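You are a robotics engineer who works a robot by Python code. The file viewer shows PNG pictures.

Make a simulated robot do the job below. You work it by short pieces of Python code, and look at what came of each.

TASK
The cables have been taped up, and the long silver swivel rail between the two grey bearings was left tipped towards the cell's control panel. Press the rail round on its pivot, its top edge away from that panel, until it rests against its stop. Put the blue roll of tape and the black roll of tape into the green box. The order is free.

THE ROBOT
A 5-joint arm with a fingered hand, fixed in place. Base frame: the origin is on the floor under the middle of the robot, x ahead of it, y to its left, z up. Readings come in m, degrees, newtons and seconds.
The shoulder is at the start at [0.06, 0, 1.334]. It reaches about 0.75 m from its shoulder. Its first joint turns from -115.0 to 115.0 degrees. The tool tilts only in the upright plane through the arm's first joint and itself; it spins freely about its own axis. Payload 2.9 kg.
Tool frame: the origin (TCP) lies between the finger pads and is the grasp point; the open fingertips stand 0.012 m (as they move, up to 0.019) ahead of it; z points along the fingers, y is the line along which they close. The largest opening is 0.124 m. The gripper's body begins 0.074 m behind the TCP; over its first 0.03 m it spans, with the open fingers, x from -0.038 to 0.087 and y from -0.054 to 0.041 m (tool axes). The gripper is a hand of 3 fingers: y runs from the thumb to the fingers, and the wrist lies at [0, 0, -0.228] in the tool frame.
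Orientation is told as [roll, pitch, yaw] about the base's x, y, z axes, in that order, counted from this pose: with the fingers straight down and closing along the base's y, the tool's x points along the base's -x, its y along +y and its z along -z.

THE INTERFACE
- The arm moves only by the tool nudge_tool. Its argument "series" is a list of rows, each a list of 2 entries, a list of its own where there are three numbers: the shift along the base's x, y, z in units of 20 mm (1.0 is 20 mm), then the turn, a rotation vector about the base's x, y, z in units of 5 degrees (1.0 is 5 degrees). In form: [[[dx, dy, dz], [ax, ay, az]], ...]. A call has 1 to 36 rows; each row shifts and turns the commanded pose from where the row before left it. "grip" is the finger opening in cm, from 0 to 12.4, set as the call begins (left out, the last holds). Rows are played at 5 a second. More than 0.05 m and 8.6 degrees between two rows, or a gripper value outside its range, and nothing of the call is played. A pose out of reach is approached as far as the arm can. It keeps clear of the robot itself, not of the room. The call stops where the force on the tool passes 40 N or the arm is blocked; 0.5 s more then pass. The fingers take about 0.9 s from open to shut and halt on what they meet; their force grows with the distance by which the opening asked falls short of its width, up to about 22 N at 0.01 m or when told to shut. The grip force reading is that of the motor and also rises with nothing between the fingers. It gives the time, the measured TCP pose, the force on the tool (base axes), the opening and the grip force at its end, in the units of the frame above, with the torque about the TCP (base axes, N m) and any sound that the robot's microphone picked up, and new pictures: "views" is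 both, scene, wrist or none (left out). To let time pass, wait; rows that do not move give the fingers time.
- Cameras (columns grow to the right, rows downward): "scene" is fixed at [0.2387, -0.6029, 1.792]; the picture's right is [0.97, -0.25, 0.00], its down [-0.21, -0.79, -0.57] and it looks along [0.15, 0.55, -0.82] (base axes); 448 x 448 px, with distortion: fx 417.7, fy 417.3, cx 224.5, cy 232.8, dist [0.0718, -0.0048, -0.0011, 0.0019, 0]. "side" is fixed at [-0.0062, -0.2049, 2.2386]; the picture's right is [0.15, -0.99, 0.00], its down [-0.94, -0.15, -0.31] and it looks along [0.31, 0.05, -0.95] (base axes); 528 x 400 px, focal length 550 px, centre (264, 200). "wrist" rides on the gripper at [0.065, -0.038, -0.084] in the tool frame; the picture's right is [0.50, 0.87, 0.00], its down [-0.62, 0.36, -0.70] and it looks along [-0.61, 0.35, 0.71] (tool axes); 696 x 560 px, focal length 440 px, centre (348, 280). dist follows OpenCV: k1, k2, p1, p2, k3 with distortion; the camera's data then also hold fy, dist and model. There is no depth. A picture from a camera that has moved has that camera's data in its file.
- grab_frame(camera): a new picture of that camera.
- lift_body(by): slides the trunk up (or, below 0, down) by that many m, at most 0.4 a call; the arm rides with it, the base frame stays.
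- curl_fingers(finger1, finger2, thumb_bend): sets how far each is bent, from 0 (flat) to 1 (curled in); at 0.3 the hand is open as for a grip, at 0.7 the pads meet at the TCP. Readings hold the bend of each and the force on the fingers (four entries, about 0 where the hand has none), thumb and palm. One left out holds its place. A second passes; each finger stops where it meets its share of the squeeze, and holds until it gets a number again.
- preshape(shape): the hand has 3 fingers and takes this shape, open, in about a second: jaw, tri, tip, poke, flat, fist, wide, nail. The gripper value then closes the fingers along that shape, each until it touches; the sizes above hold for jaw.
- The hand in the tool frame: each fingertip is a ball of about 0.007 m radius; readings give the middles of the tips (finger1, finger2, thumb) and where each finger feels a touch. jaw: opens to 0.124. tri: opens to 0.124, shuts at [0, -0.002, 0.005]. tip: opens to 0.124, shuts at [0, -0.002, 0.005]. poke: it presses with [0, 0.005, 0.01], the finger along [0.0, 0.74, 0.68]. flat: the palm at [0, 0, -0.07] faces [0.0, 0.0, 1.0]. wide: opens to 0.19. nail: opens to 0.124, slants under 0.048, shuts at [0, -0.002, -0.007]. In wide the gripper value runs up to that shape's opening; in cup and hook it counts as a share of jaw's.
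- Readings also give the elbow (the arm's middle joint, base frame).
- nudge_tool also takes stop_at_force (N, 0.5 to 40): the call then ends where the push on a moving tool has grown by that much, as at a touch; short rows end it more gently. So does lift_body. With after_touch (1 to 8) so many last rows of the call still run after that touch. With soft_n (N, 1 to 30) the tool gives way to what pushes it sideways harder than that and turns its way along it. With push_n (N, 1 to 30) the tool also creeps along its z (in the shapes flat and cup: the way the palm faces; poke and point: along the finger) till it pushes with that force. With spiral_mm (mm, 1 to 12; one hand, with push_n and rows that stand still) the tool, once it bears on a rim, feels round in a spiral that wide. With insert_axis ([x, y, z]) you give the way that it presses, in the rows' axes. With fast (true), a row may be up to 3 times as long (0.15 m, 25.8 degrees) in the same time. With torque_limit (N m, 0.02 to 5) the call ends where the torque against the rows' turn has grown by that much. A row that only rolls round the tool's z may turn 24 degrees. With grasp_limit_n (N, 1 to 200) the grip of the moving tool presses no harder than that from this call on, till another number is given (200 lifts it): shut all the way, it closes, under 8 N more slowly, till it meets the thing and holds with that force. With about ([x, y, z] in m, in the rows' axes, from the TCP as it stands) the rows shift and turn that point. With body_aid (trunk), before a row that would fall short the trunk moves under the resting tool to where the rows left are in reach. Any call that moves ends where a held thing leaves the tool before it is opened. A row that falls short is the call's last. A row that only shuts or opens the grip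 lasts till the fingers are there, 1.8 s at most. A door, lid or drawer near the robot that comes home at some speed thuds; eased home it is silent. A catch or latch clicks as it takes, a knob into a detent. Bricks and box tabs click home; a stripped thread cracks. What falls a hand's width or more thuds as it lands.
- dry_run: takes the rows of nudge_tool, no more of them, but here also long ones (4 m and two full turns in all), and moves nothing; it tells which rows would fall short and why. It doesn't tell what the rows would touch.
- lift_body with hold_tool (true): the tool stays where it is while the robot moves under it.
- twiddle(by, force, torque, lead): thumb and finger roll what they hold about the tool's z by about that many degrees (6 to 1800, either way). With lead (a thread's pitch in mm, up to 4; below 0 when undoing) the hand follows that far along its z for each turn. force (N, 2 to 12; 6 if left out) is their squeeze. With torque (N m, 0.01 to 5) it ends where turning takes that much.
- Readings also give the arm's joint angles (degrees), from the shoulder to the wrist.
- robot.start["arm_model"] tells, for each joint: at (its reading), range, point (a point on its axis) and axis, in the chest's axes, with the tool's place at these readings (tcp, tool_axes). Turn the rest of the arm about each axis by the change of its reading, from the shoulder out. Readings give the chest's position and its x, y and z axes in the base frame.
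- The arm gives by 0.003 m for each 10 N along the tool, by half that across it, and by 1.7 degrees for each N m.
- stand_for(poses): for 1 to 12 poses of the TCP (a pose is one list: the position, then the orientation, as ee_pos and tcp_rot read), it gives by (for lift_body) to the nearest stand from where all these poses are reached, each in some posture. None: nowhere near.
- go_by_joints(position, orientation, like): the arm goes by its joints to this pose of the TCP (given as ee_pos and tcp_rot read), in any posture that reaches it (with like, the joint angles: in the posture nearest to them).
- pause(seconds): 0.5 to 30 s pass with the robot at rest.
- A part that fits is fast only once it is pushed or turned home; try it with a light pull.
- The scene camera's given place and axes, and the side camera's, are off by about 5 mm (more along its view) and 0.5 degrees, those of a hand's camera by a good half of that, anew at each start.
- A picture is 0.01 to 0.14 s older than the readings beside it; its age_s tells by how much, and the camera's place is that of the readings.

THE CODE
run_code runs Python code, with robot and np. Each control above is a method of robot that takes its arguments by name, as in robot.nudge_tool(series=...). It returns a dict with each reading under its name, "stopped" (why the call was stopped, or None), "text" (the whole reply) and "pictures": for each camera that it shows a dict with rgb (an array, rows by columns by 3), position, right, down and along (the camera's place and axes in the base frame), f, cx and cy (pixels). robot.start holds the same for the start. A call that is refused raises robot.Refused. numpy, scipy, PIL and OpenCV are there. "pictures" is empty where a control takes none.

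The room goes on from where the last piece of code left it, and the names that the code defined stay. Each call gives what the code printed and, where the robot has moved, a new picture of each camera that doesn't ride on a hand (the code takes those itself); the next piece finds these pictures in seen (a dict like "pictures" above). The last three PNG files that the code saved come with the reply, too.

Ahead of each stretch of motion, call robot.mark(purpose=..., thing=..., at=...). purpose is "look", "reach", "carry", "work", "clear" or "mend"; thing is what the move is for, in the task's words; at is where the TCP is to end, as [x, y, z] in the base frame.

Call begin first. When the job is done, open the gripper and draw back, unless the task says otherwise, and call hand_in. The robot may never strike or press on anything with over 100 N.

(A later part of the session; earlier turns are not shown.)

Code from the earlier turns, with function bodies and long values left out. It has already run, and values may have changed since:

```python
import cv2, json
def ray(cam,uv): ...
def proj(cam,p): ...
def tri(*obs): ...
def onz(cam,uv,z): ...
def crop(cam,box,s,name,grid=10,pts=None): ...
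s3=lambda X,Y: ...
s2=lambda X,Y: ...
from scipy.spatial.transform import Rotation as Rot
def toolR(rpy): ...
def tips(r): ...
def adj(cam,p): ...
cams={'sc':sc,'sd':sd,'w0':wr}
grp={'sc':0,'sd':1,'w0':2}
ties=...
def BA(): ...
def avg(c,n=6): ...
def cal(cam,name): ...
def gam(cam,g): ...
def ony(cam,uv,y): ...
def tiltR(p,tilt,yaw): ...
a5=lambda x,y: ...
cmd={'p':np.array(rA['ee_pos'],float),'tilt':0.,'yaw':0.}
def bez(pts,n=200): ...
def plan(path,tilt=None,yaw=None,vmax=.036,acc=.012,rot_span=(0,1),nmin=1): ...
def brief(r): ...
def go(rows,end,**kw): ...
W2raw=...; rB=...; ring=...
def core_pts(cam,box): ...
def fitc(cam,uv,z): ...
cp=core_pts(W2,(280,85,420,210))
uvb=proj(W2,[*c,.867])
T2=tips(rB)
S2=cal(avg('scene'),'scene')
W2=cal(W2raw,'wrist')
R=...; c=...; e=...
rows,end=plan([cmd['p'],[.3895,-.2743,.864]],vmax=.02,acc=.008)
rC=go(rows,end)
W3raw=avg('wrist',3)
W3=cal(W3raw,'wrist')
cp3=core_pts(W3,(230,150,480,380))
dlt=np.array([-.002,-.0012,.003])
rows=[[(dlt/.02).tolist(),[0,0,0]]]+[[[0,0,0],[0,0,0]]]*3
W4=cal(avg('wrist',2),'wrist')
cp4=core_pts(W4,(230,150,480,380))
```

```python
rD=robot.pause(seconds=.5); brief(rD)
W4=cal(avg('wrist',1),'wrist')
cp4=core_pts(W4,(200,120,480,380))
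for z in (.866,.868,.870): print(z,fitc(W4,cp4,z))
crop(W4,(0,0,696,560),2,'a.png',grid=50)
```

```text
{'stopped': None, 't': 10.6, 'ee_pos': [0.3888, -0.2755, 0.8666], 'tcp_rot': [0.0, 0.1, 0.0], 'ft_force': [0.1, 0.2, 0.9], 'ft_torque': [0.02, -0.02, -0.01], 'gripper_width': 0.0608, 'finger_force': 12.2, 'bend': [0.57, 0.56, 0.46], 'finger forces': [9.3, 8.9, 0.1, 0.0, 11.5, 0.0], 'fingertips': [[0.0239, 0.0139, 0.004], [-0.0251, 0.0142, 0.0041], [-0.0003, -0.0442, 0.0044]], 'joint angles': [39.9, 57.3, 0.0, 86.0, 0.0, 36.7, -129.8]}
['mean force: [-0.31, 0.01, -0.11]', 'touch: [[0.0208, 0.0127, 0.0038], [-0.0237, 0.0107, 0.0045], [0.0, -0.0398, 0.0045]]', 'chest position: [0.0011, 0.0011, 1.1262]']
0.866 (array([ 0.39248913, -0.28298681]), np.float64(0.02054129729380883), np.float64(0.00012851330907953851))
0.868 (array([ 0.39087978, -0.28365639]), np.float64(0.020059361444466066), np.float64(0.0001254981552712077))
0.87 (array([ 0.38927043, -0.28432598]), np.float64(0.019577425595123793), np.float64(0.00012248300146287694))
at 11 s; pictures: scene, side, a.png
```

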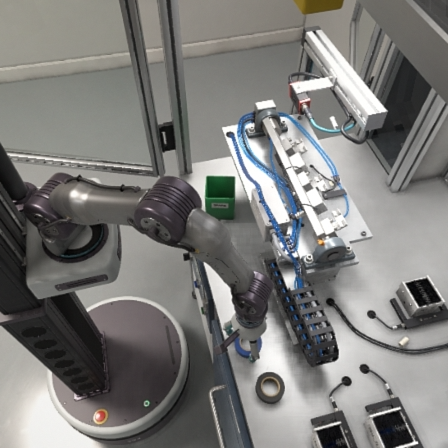

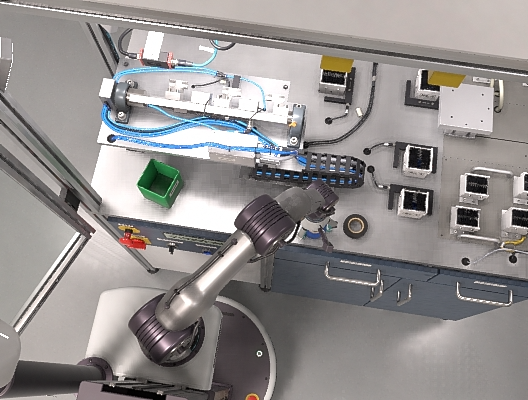

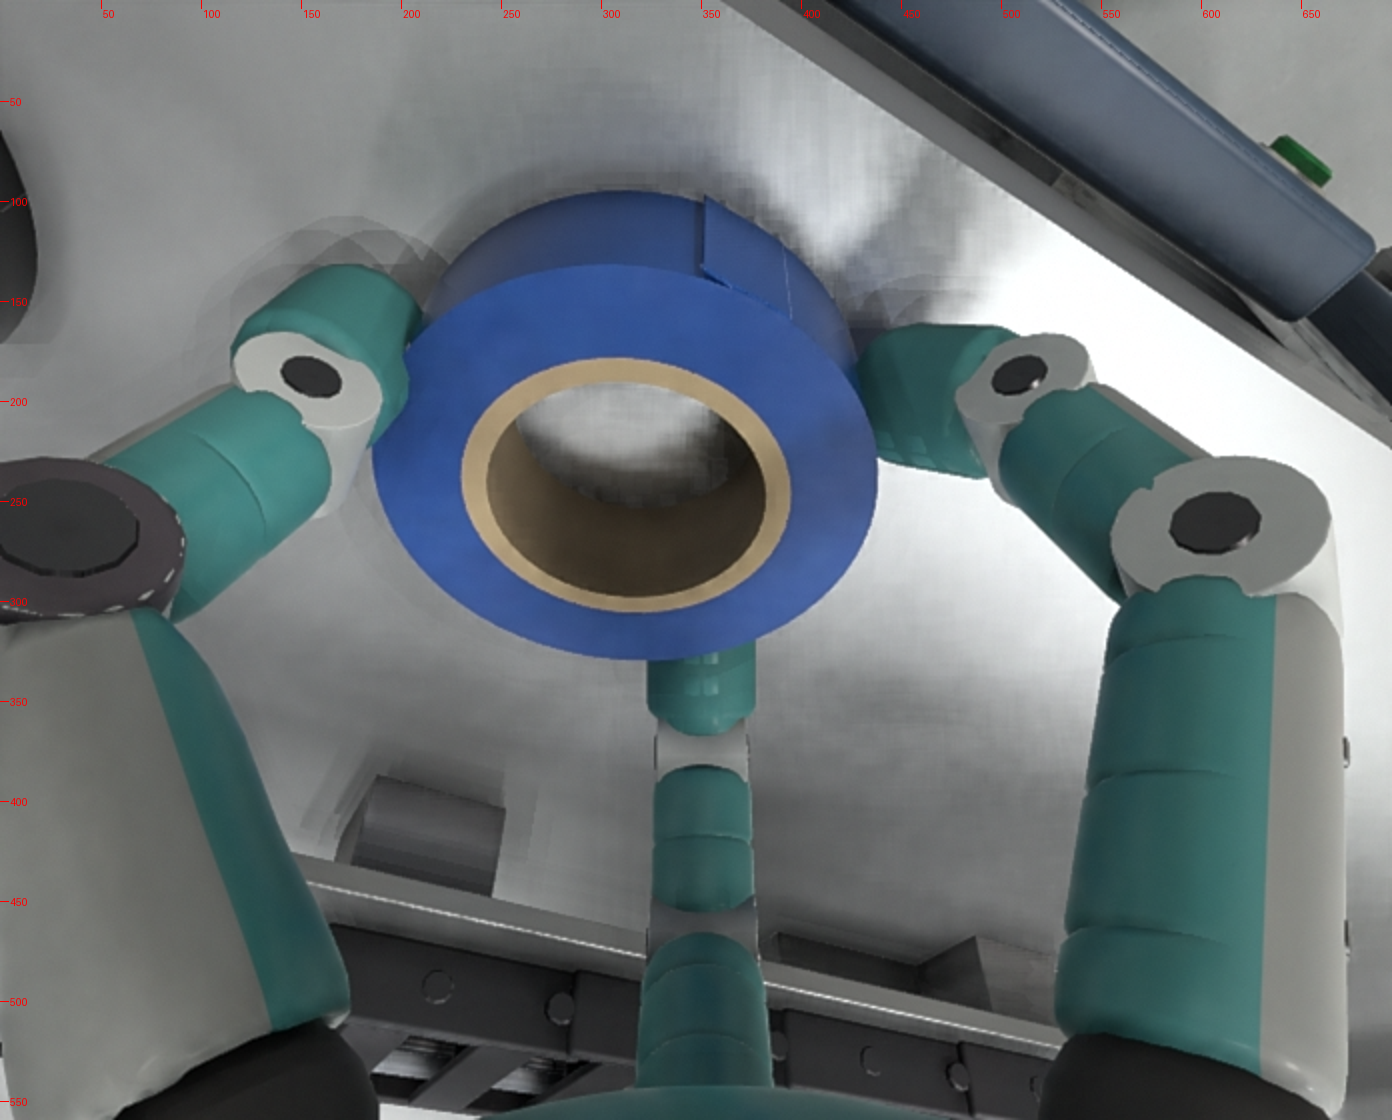

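```python
BOX=np.array([0.4300,0.1240,0.9430])
def tcp_for(off,yaw):   # off: roll centre in tool xy
    v=Rot.from_euler('z',yaw,degrees=True).apply([-off[0],off[1],0]); return BOX[:2]-v[:2]
off=(-0.0015,-0.0087)
tx,ty=tcp_for(off,30); print(tx,ty)
cmd['p']=np.array(rD['ee_pos'])
path=bez([cmd['p'],[.387,-.2755,1.0],[.355,-.02,1.02],[.385,.12,1.005],[tx,ty,.978]])
rows,end=plan(path,yaw=30,rot_span=(.1,.85),vmax=.034,acc=.009)
print(path[::20].round(3))
d=robot.dry_run(series=rows); print(len(rows),d['text'])
robot.mark(purpose='carry',thing='blue roll of tape',at=[tx,ty,.957])
if 'would fall short' not in d['text']:
    rE=go(rows,end)
    W5raw=avg('wrist',1); W5=cal(W5raw,'wrist')
    a=np.radians(-15.9); Rb=np.array([[np.cos(a),-np.sin(a),0],[np.sin(a),np.cos(a),0],[0,0,1]])
    def boxpts(h=.0387):
        t=np.linspace(-h,h,7); return [BOX+Rb@np.array(q) for s in t for q in ([s,h,0],[s,-h,0],[h,s,0],[-h,s,0])]
    crop(W5,(0,0,696,560),2,'a.png',grid=50,pts=boxpts())
```

```text
0.4243509618943233 0.13078442101292462
[[ 0.389 -0.276  0.867]
 [ 0.387 -0.261  0.914]
 [ 0.383 -0.225  0.949]
 [ 0.379 -0.174  0.974]
 [ 0.377 -0.115  0.99 ]
 [ 0.377 -0.054  0.999]
 [ 0.38   0.004  1.002]
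 [ 0.387  0.054  1.001]
 [ 0.397  0.093  0.996]
 [ 0.41   0.12   0.988]]
18 every row is in reach
fingertips at the last pose, as now bent (base frame): [[0.395, 0.132, 0.974], [0.438, 0.157, 0.974], [0.445, 0.094, 0.973]]
{'stopped': None, 't': 14.6, 'ee_pos': [0.4248, 0.1328, 0.9769], 'tcp_rot': [-0.1, 0.2, 29.8], 'ft_force': [0.9, 0.0, 0.3], 'ft_torque': [0.02, -0.02, 0.01], 'gripper_width': 0.0596, 'finger_force': 11.9, 'bend': [0.57, 0.56, 0.46], 'finger forces': [8.7, 9.4, 0.1, 0.1, 12.0, 0.1], 'fingertips': [[0.0239, 0.0139, 0.004], [-0.0253, 0.0144, 0.0049], [-0.0003, -0.0442, 0.0044]], 'joint angles': [-19.8, 36.9, 0.0, 97.6, 0.0, 45.7, -100.0]}
['touch: [[0.0217, 0.0126, 0.0037], [-0.0232, 0.0104, 0.0049], [-0.0004, -0.0394, 0.0055]]', "joints allow a turn about the tool's z of: [270.0, -70.0]", 'chest position: [0.0029, 0.0025, 1.126]']
at 15 s; pictures: scene, side, a.png
```

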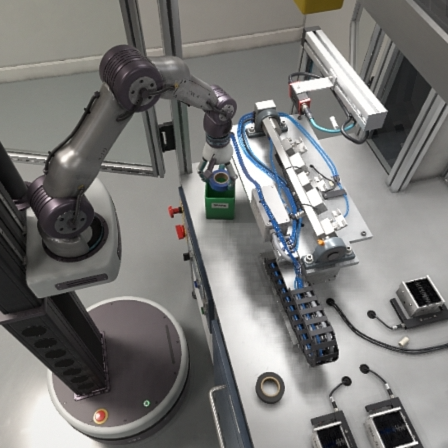

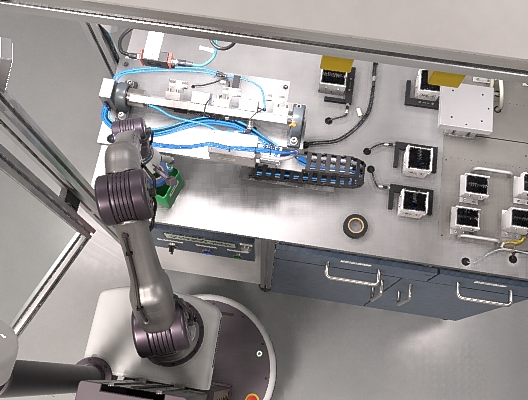

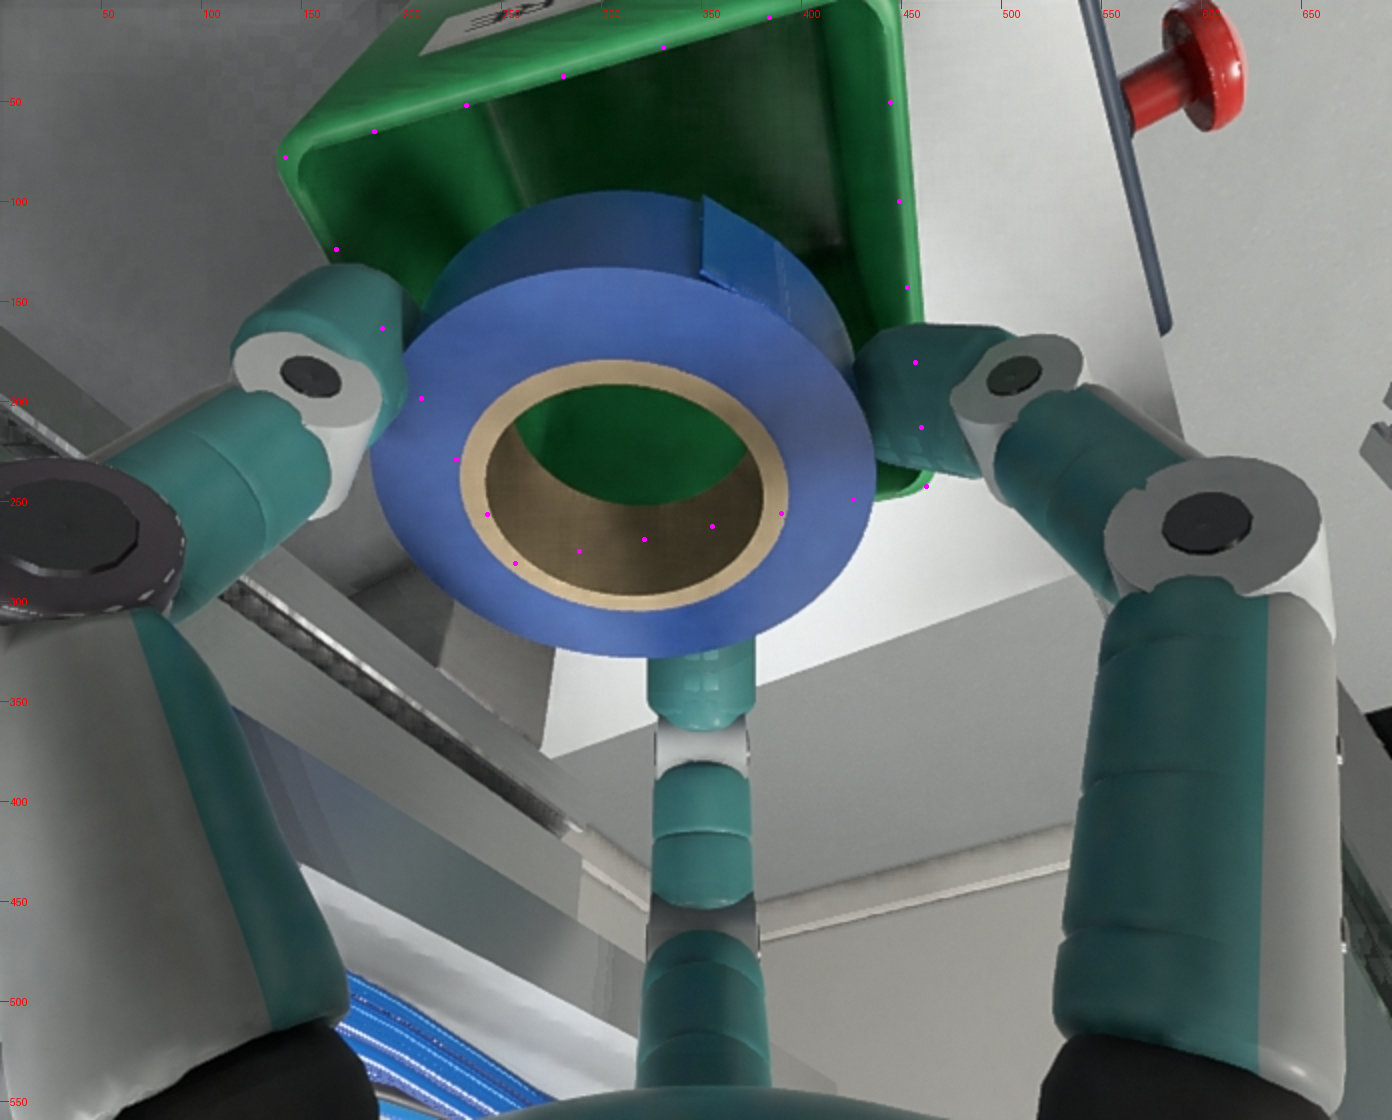

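```python
cmd['p']=np.array(rE['ee_pos'])
rows,end=plan([cmd['p'],[.4245,.1312,.9570]],vmax=.01,acc=.006)
rF=go(rows,end,stop_at_force=4)
if not rF['stopped']:
    robot.mark(purpose='clear',thing='blue roll of tape',at=rF['ee_pos'])
    rG=go([[[0,0,0],[0,0,0]]]*2,{},grip=7.6)
W6=cal(avg('wrist',1),'wrist')
crop(W6,(0,0,696,560),2,'a.png',grid=50,pts=boxpts())
```

```text
{'stopped': None, 't': 16.8, 'ee_pos': [0.4234, 0.1303, 0.959], 'tcp_rot': [-0.2, 0.1, 29.8], 'ft_force': [-0.5, 0.3, -0.1], 'ft_torque': [-0.02, 0.01, 0.02], 'gripper_width': 0.0596, 'finger_force': 11.9, 'bend': [0.57, 0.56, 0.46], 'finger forces': [8.7, 9.4, 0.1, 0.1, 11.9, 0.1], 'fingertips': [[0.0239, 0.0139, 0.004], [-0.0253, 0.0144, 0.0049], [-0.0003, -0.0442, 0.0044]], 'joint angles': [-19.6, 38.8, 0.0, 99.3, 0.0, 41.9, -100.2]}
['touch: [[0.0213, 0.012, 0.0035], [-0.0233, 0.0112, 0.0055], [-0.0005, -0.0393, 0.0046]]', "joints allow a turn about the tool's z of: [270.0, -70.0]", 'chest position: [0.0029, 0.0024, 1.126]']
{'stopped': None, 't': 18.0, 'ee_pos': [0.4233, 0.1303, 0.9591], 'tcp_rot': [-0.1, 0.2, 29.8], 'ft_force': [0.2, -0.3, 0.5], 'ft_torque': [-0.01, -0.02, -0.01], 'gripper_width': 0.0761, 'finger_force': 0.1, 'bend': [0.46, 0.46, 0.45], 'finger forces': [0.0, 0.0, 0.1, 0.0, 0.1, 0.0], 'fingertips': [[0.0386, 0.0226, 0.0053], [-0.0379, 0.0208, 0.0052], [0.0, -0.0448, 0.0047]], 'joint angles': [-19.6, 38.8, 0.0, 99.3, 0.0, 41.9, -100.2]}
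['mean force: [0.07, 0.06, -0.26]', "joints allow a turn about the tool's z of: [270.0, -70.0]", 'chest position: [0.0029, 0.0025, 1.126]']
at 18 s; pictures: scene, side, a.png
```

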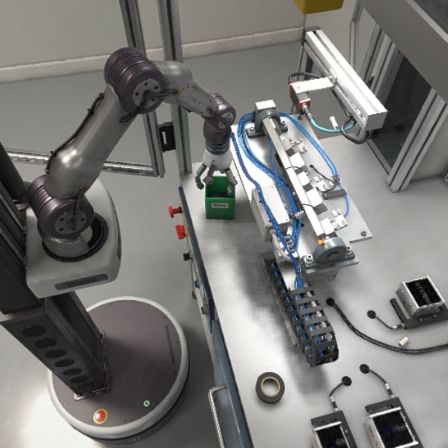

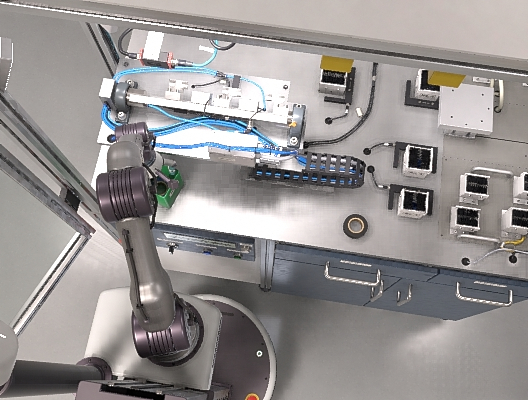

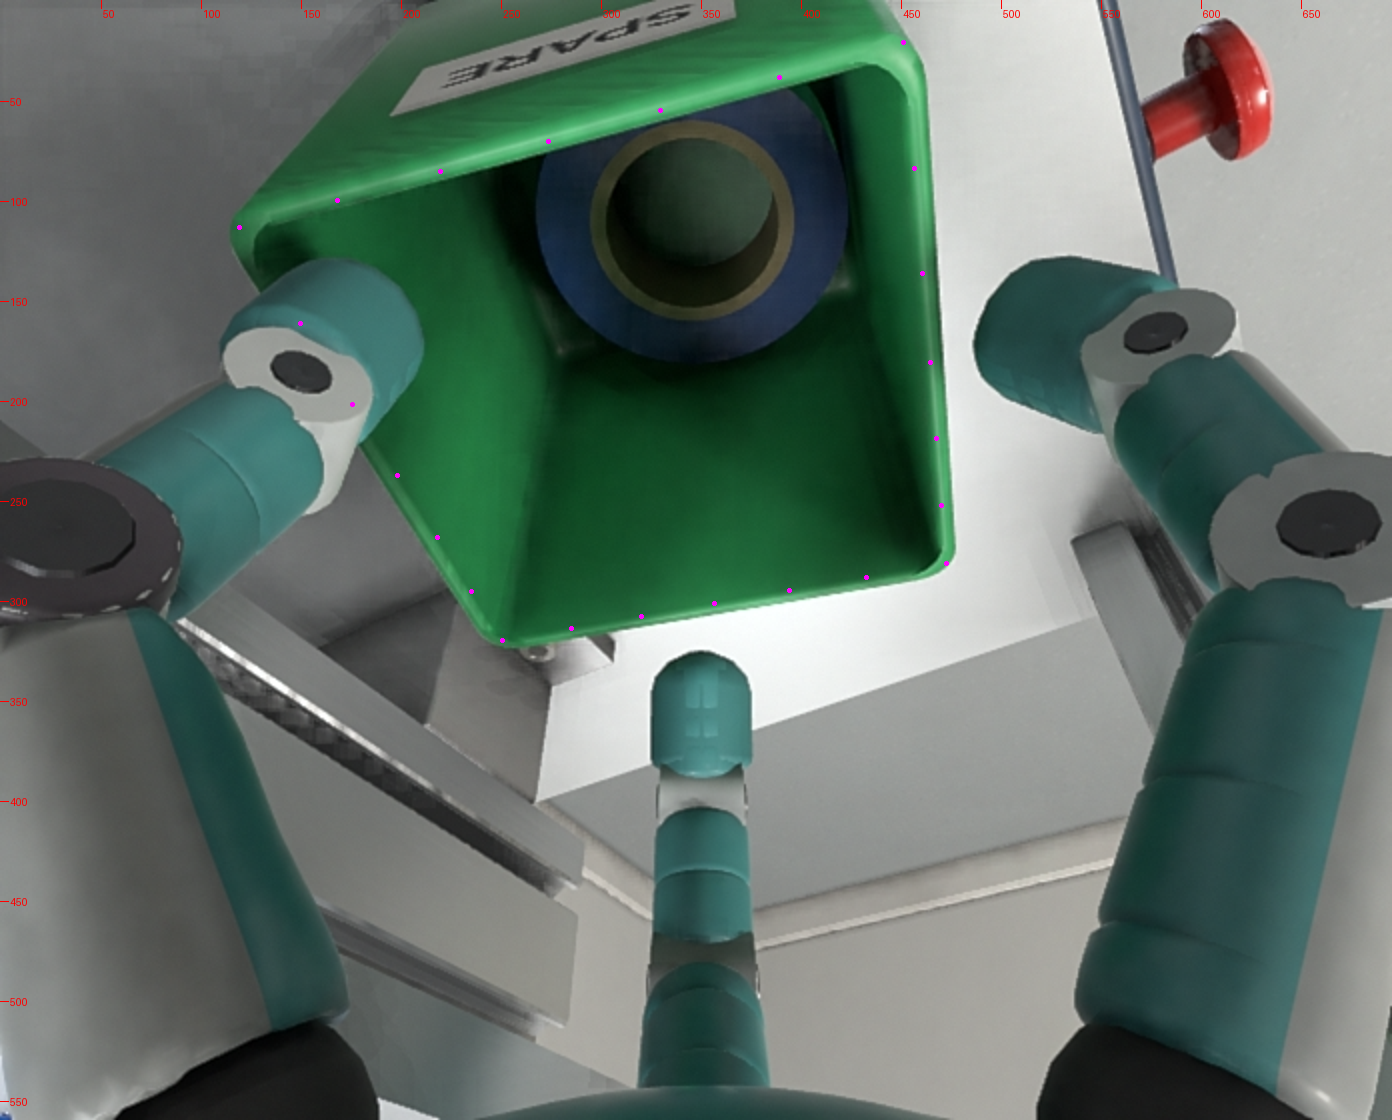

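```python
cpk=core_pts(W2,(1,1,70,110)); cpk=cpk[(cpk[:,0]>3)&(cpk[:,1]>3)]
# outer arc of the black roll's core, picked in the earlier wrist picture
uvk=[(35,1),(44,15),(51,31),(54.8,52),(53,69),(44,84.5),(30,92),(14,94.3),(1,93)]
print(fitc(W2,uvk,.868))
BK=np.array([.4065,-.390])
yawk=15; v=Rot.from_euler('z',yawk,degrees=True).apply([0.001,-.007,0])[:2]; gk=BK-v; print(gk)
cmd['p']=np.array(rG['ee_pos'])
path=bez([cmd['p'],[.40,.125,1.005],[.345,0.0,1.03],[.395,-.372,1.0],[gk[0],gk[1],.92]])
print(path[::20].round(3))
rows,end=plan(path,yaw=yawk,rot_span=(.15,.85),vmax=.04,acc=.011)
d=robot.dry_run(series=rows); print(len(rows),d['text'])
robot.mark(purpose='reach',thing='black roll of tape',at=[gk[0],gk[1],.8665])
if 'would fall short' not in d['text']:
    rH=go(rows,end,grip=9.2)
    W7=cal(avg('wrist',2),'wrist')
    cp7=core_pts(W7,(200,40,480,280)); print(fitc(W7,cp7,.868))
    crop(W7,(0,0,696,560),2,'a.png',grid=50,pts=ring([*BK,.868],.02))
```

```text
(array([ 0.40686892, -0.39050079]), np.float64(0.020609689737568253), np.float64(6.321436395358134e-05))
[ 0.40372234 -0.38349734]
[[ 0.423  0.13   0.959]
 [ 0.413  0.12   0.976]
 [ 0.401  0.094  0.99 ]
 [ 0.391  0.051  1.   ]
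 [ 0.383 -0.008  1.005]
 [ 0.38  -0.079  1.005]
 [ 0.38  -0.158  0.999]
 [ 0.385 -0.237  0.988]
 [ 0.391 -0.309  0.971]
 [ 0.399 -0.361  0.948]]
18 every row is in reach
fingertips at the last pose, as now bent (base frame): [[0.36, -0.372, 0.914], [0.434, -0.352, 0.914], [0.415, -0.426, 0.914]]
{'stopped': None, 't': 22.7, 'ee_pos': [0.4033, -0.3832, 0.9205], 'tcp_rot': [-0.1, 0.0, 15.2], 'ft_force': [-0.9, 1.4, 0.6], 'ft_torque': [0.03, 0.01, -0.01], 'gripper_width': 0.0888, 'finger_force': 0.0, 'bend': [0.41, 0.41, 0.41], 'finger forces': [0.1, 0.0, 0.0, 0.0, 0.1, 0.0], 'fingertips': [[0.0443, 0.0262, 0.0053], [-0.0445, 0.0255, 0.0051], [-0.0006, -0.053, 0.0045]], 'joint angles': [48.2, 71.2, 0.0, 37.3, 0.0, 71.4, -153.4]}
["joints allow a turn about the tool's z of: [320.0, -10.0]", 'chest position: [0.0011, -0.0005, 1.125]']
(array([ 0.40682003, -0.39046074]), np.float64(0.01995422420136072), np.float64(0.00010059087524614639))
at 23 s; pictures: scene, side, a.png
```

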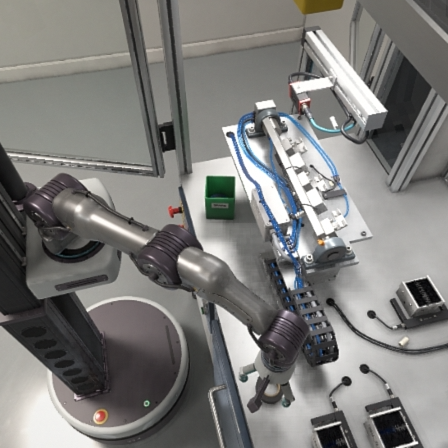

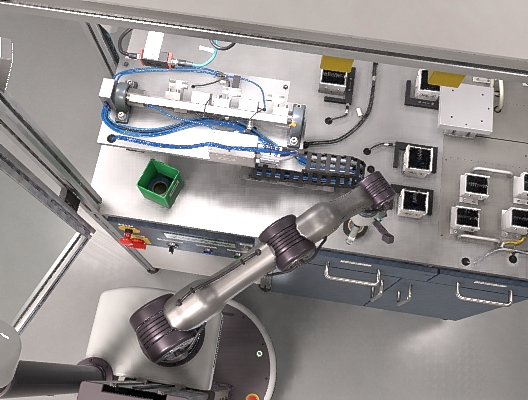

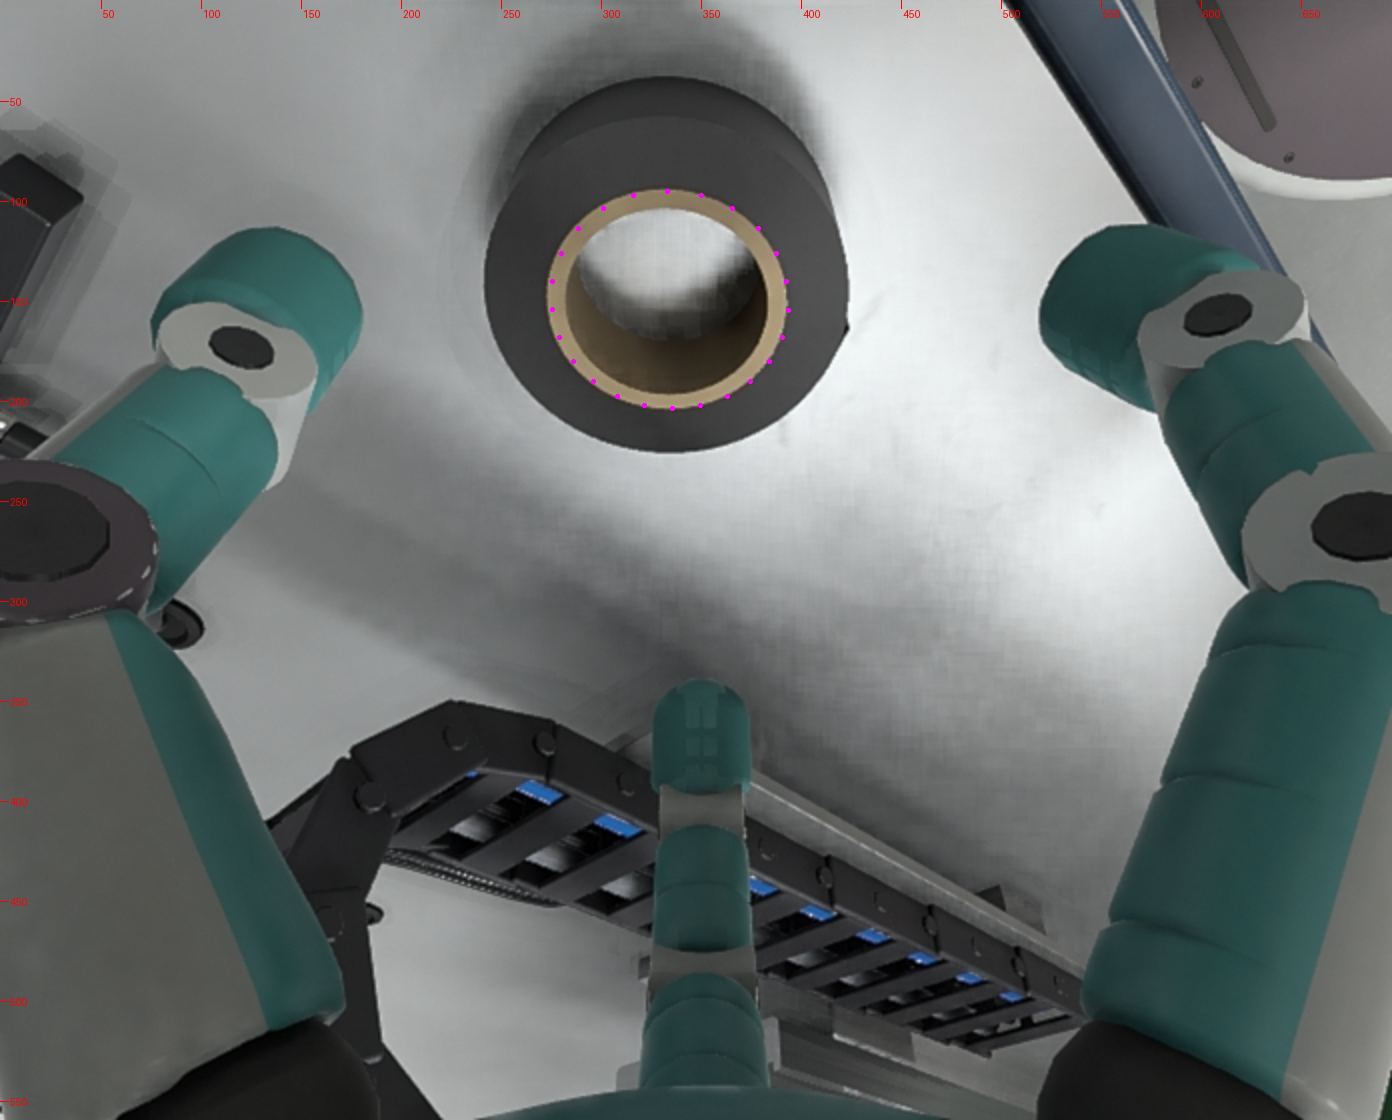

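```python
cmd['p']=np.array(rH['ee_pos'])
rows,end=plan([cmd['p'],[.4040,-.3840,.8662]],vmax=.02,acc=.008)
rI=go(rows,end)
if not rI['stopped'] and abs(rI['ee_pos'][2]-.866)<.003:
    rJ=go([[[0,0,0],[0,0,0]]]*7,{},grip=0,grasp_limit_n=12)
W8=cal(avg('wrist',1),'wrist')
cp8=core_pts(W8,(200,120,480,380)); print(fitc(W8,cp8,.868))
crop(W8,(0,0,696,560),2,'a.png',grid=50)
```

```text
{'stopped': None, 't': 24.1, 'ee_pos': [0.405, -0.3828, 0.8632], 'tcp_rot': [0.0, 0.0, 15.2], 'ft_force': [0.5, -0.3, 0.4], 'ft_torque': [0.03, 0.01, 0.01], 'gripper_width': 0.0888, 'finger_force': 0.0, 'bend': [0.41, 0.41, 0.41], 'finger forces': [0.0, 0.0, 0.1, 0.0, 0.0, 0.0], 'fingertips': [[0.0443, 0.0262, 0.0053], [-0.0445, 0.0255, 0.0051], [-0.0006, -0.053, 0.0045]], 'joint angles': [48.1, 78.1, 0.0, 36.0, 0.0, 65.8, -153.3]}
["joints allow a turn about the tool's z of: [320.0, -20.0]", 'chest position: [0.0012, -0.0005, 1.125]']
{'stopped': None, 't': 27.9, 'ee_pos': [0.4049, -0.3829, 0.8632], 'tcp_rot': [0.0, 0.0, 15.2], 'ft_force': [-0.1, -0.6, 0.1], 'ft_torque': [0.01, -0.04, 0.03], 'gripper_width': 0.0591, 'finger_force': 12.1, 'bend': [0.58, 0.58, 0.45], 'finger forces': [10.2, 9.7, 0.0, 0.1, 12.2, 0.0], 'fingertips': [[0.0218, 0.0129, 0.0042], [-0.0222, 0.013, 0.0046], [-0.0009, -0.0472, 0.0048]], 'joint angles': [48.1, 78.1, 0.0, 36.1, 0.0, 65.7, -153.3]}
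['mean force: [-0.01, -0.04, 0.11]', 'touch: [[0.0193, 0.0099, 0.0042], [-0.0195, 0.0101, 0.0053], [0.0011, -0.0442, 0.0038]]', "joints allow a turn about the tool's z of: [320.0, -20.0]", 'chest position: [0.0012, -0.0006, 1.125]']
(array([ 0.4084667 , -0.39626106]), np.float64(0.020310329758024565), np.float64(8.899492403446233e-05))
at 28 s; pictures: scene, side, a.png
```

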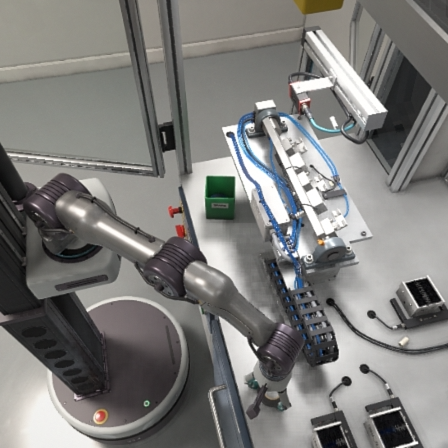

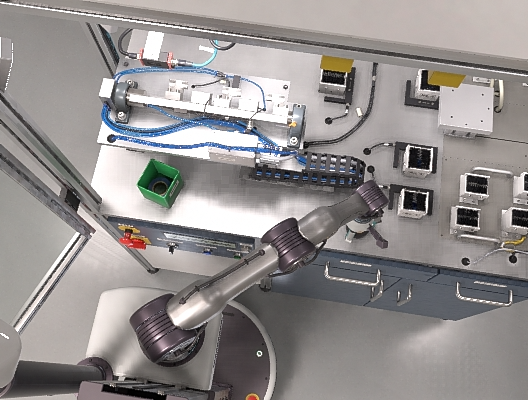

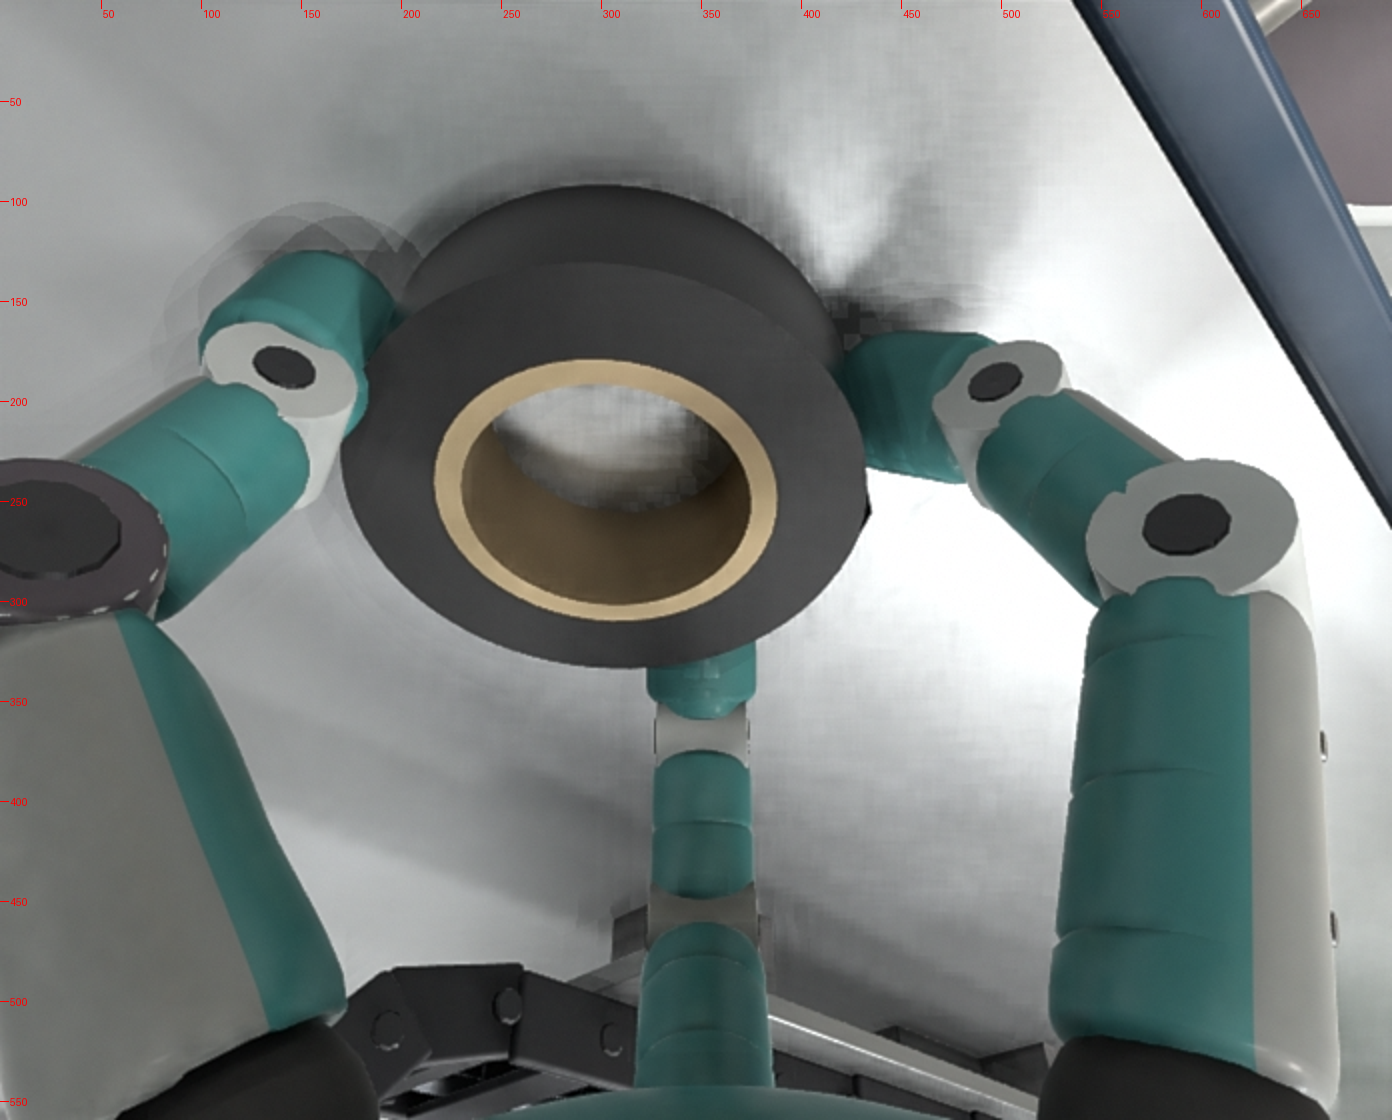

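```python
off=(-0.0005,-0.0132)
tx,ty=tcp_for(off,30); print(tx,ty)
cmd['p']=np.array([.4045,-.3833,.8645])
path=bez([cmd['p'],[.398,-.377,1.0],[.345,-.04,1.025],[.383,.12,1.003],[tx,ty,.975]])
rows,end=plan(path,yaw=30,rot_span=(.1,.85),vmax=.036,acc=.009)
print(path[::20].round(3))
d=robot.dry_run(series=rows); print(len(rows),d['text'])
robot.mark(purpose='carry',thing='black roll of tape',at=[tx,ty,.957])
if 'would fall short' not in d['text']:
    rK=go(rows,end)
    W9=cal(avg('wrist',1),'wrist')
    cp9=core_pts(W9,(200,120,480,380)); print(fitc(W9,cp9,rK['ee_pos'][2]+.004))
    crop(W9,(0,0,696,560),2,'a.png',grid=50,pts=boxpts())
```

```text
0.4229669872981078 0.13518153532995458
[[ 0.404 -0.383  0.864]
 [ 0.4   -0.363  0.913]
 [ 0.392 -0.314  0.949]
 [ 0.385 -0.247  0.974]
 [ 0.379 -0.17   0.991]
 [ 0.376 -0.093  1.   ]
 [ 0.378 -0.021  1.003]
 [ 0.384  0.042  1.001]
 [ 0.394  0.09   0.994]
 [ 0.408  0.121  0.985]]
20 every row is in reach
fingertips at the last pose, as now bent (base frame): [[0.397, 0.135, 0.971], [0.436, 0.157, 0.97], [0.447, 0.093, 0.97]]
{'stopped': None, 't': 32.4, 'ee_pos': [0.421, 0.1353, 0.9761], 'tcp_rot': [0.0, 0.1, 29.7], 'ft_force': [0.0, 0.1, -0.4], 'ft_torque': [0.03, -0.01, 0.0], 'gripper_width': 0.059, 'finger_force': 12.5, 'bend': [0.58, 0.58, 0.45], 'finger forces': [9.9, 9.6, 0.1, 0.1, 12.1, 0.0], 'fingertips': [[0.0218, 0.0129, 0.0042], [-0.0222, 0.013, 0.0046], [-0.0009, -0.0472, 0.0048]], 'joint angles': [-20.4, 36.6, 0.0, 98.4, 0.0, 45.0, -99.3]}
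['touch: [[0.0193, 0.0099, 0.0044], [-0.0185, 0.0096, 0.0047], [0.001, -0.0436, 0.0034]]', "joints allow a turn about the tool's z of: [270.0, -70.0]", 'chest position: [0.0005, 0.0017, 1.1246]']
(array([0.42986964, 0.12455325]), np.float64(0.01950212351940807), np.float64(0.0014645260680670354))
at 32 s; pictures: scene, side, a.png
```

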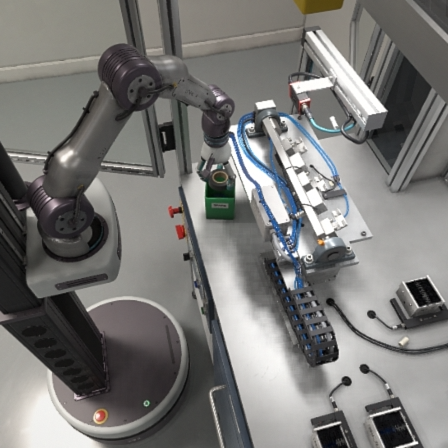

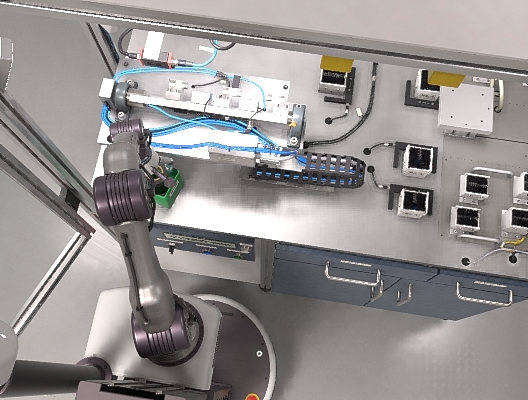

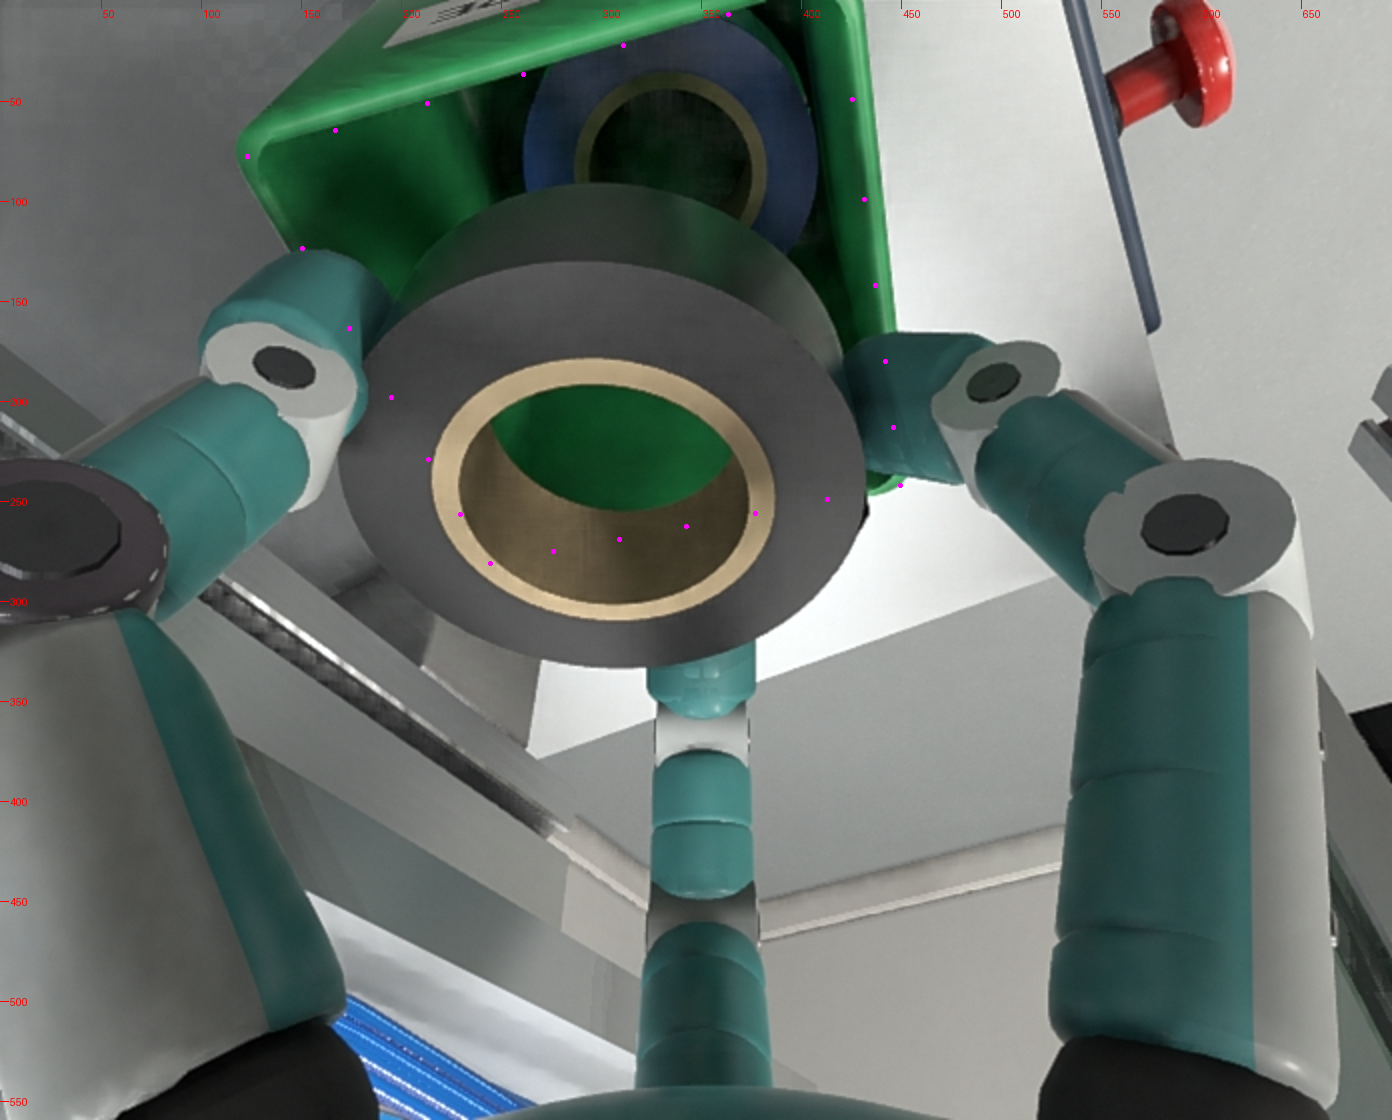

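```python
rows,end=plan([cmd['p'],cmd['p']+[0,0,-.0185]],vmax=.01,acc=.006)
rL=go(rows,end,stop_at_force=4)
if not rL['stopped']:
    robot.mark(purpose='clear',thing='black roll of tape',at=rL['ee_pos'])
    rM=go([[[0,0,0],[0,0,0]]]*2,{},grip=8.0)
W10=cal(avg('wrist',1),'wrist')
crop(W10,(0,0,696,560),2,'a.png',grid=50,pts=boxpts())
```

```text
{'stopped': None, 't': 34.5, 'ee_pos': [0.4239, 0.1338, 0.9583], 'tcp_rot': [0.0, 0.1, 29.7], 'ft_force': [-0.2, -0.2, -0.3], 'ft_torque': [0.03, 0.0, -0.02], 'gripper_width': 0.0589, 'finger_force': 11.9, 'bend': [0.58, 0.58, 0.45], 'finger forces': [10.5, 9.7, 0.1, 0.0, 12.4, 0.1], 'fingertips': [[0.0218, 0.0129, 0.0042], [-0.0222, 0.013, 0.0046], [-0.0009, -0.0472, 0.0048]], 'joint angles': [-20.1, 39.0, 0.0, 99.2, 0.0, 41.8, -99.7]}
['touch: [[0.019, 0.0109, 0.0037], [-0.0191, 0.0106, 0.0055], [0.0012, -0.0441, 0.0036]]', "joints allow a turn about the tool's z of: [270.0, -70.0]", 'chest position: [0.0005, 0.0017, 1.1246]']
{'stopped': None, 't': 36.2, 'ee_pos': [0.4239, 0.1336, 0.9585], 'tcp_rot': [0.0, 0.1, 29.7], 'ft_force': [0.3, 0.6, 0.2], 'ft_torque': [0.0, -0.03, -0.01], 'gripper_width': 0.0816, 'finger_force': 0.1, 'bend': [0.44, 0.44, 0.44], 'finger forces': [0.1, 0.0, 0.0, 0.1, 0.1, 0.1], 'fingertips': [[0.0409, 0.0229, 0.005], [-0.0409, 0.0236, 0.0052], [-0.0003, -0.0466, 0.0049]], 'joint angles': [-20.1, 39.0, 0.0, 99.2, 0.0, 41.8, -99.7]}
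['mean force: [0.03, 0.06, 0.14]', "joints allow a turn about the tool's z of: [270.0, -70.0]", 'chest position: [0.0005, 0.0017, 1.1246]']
at 36 s; pictures: scene, side, a.png
```

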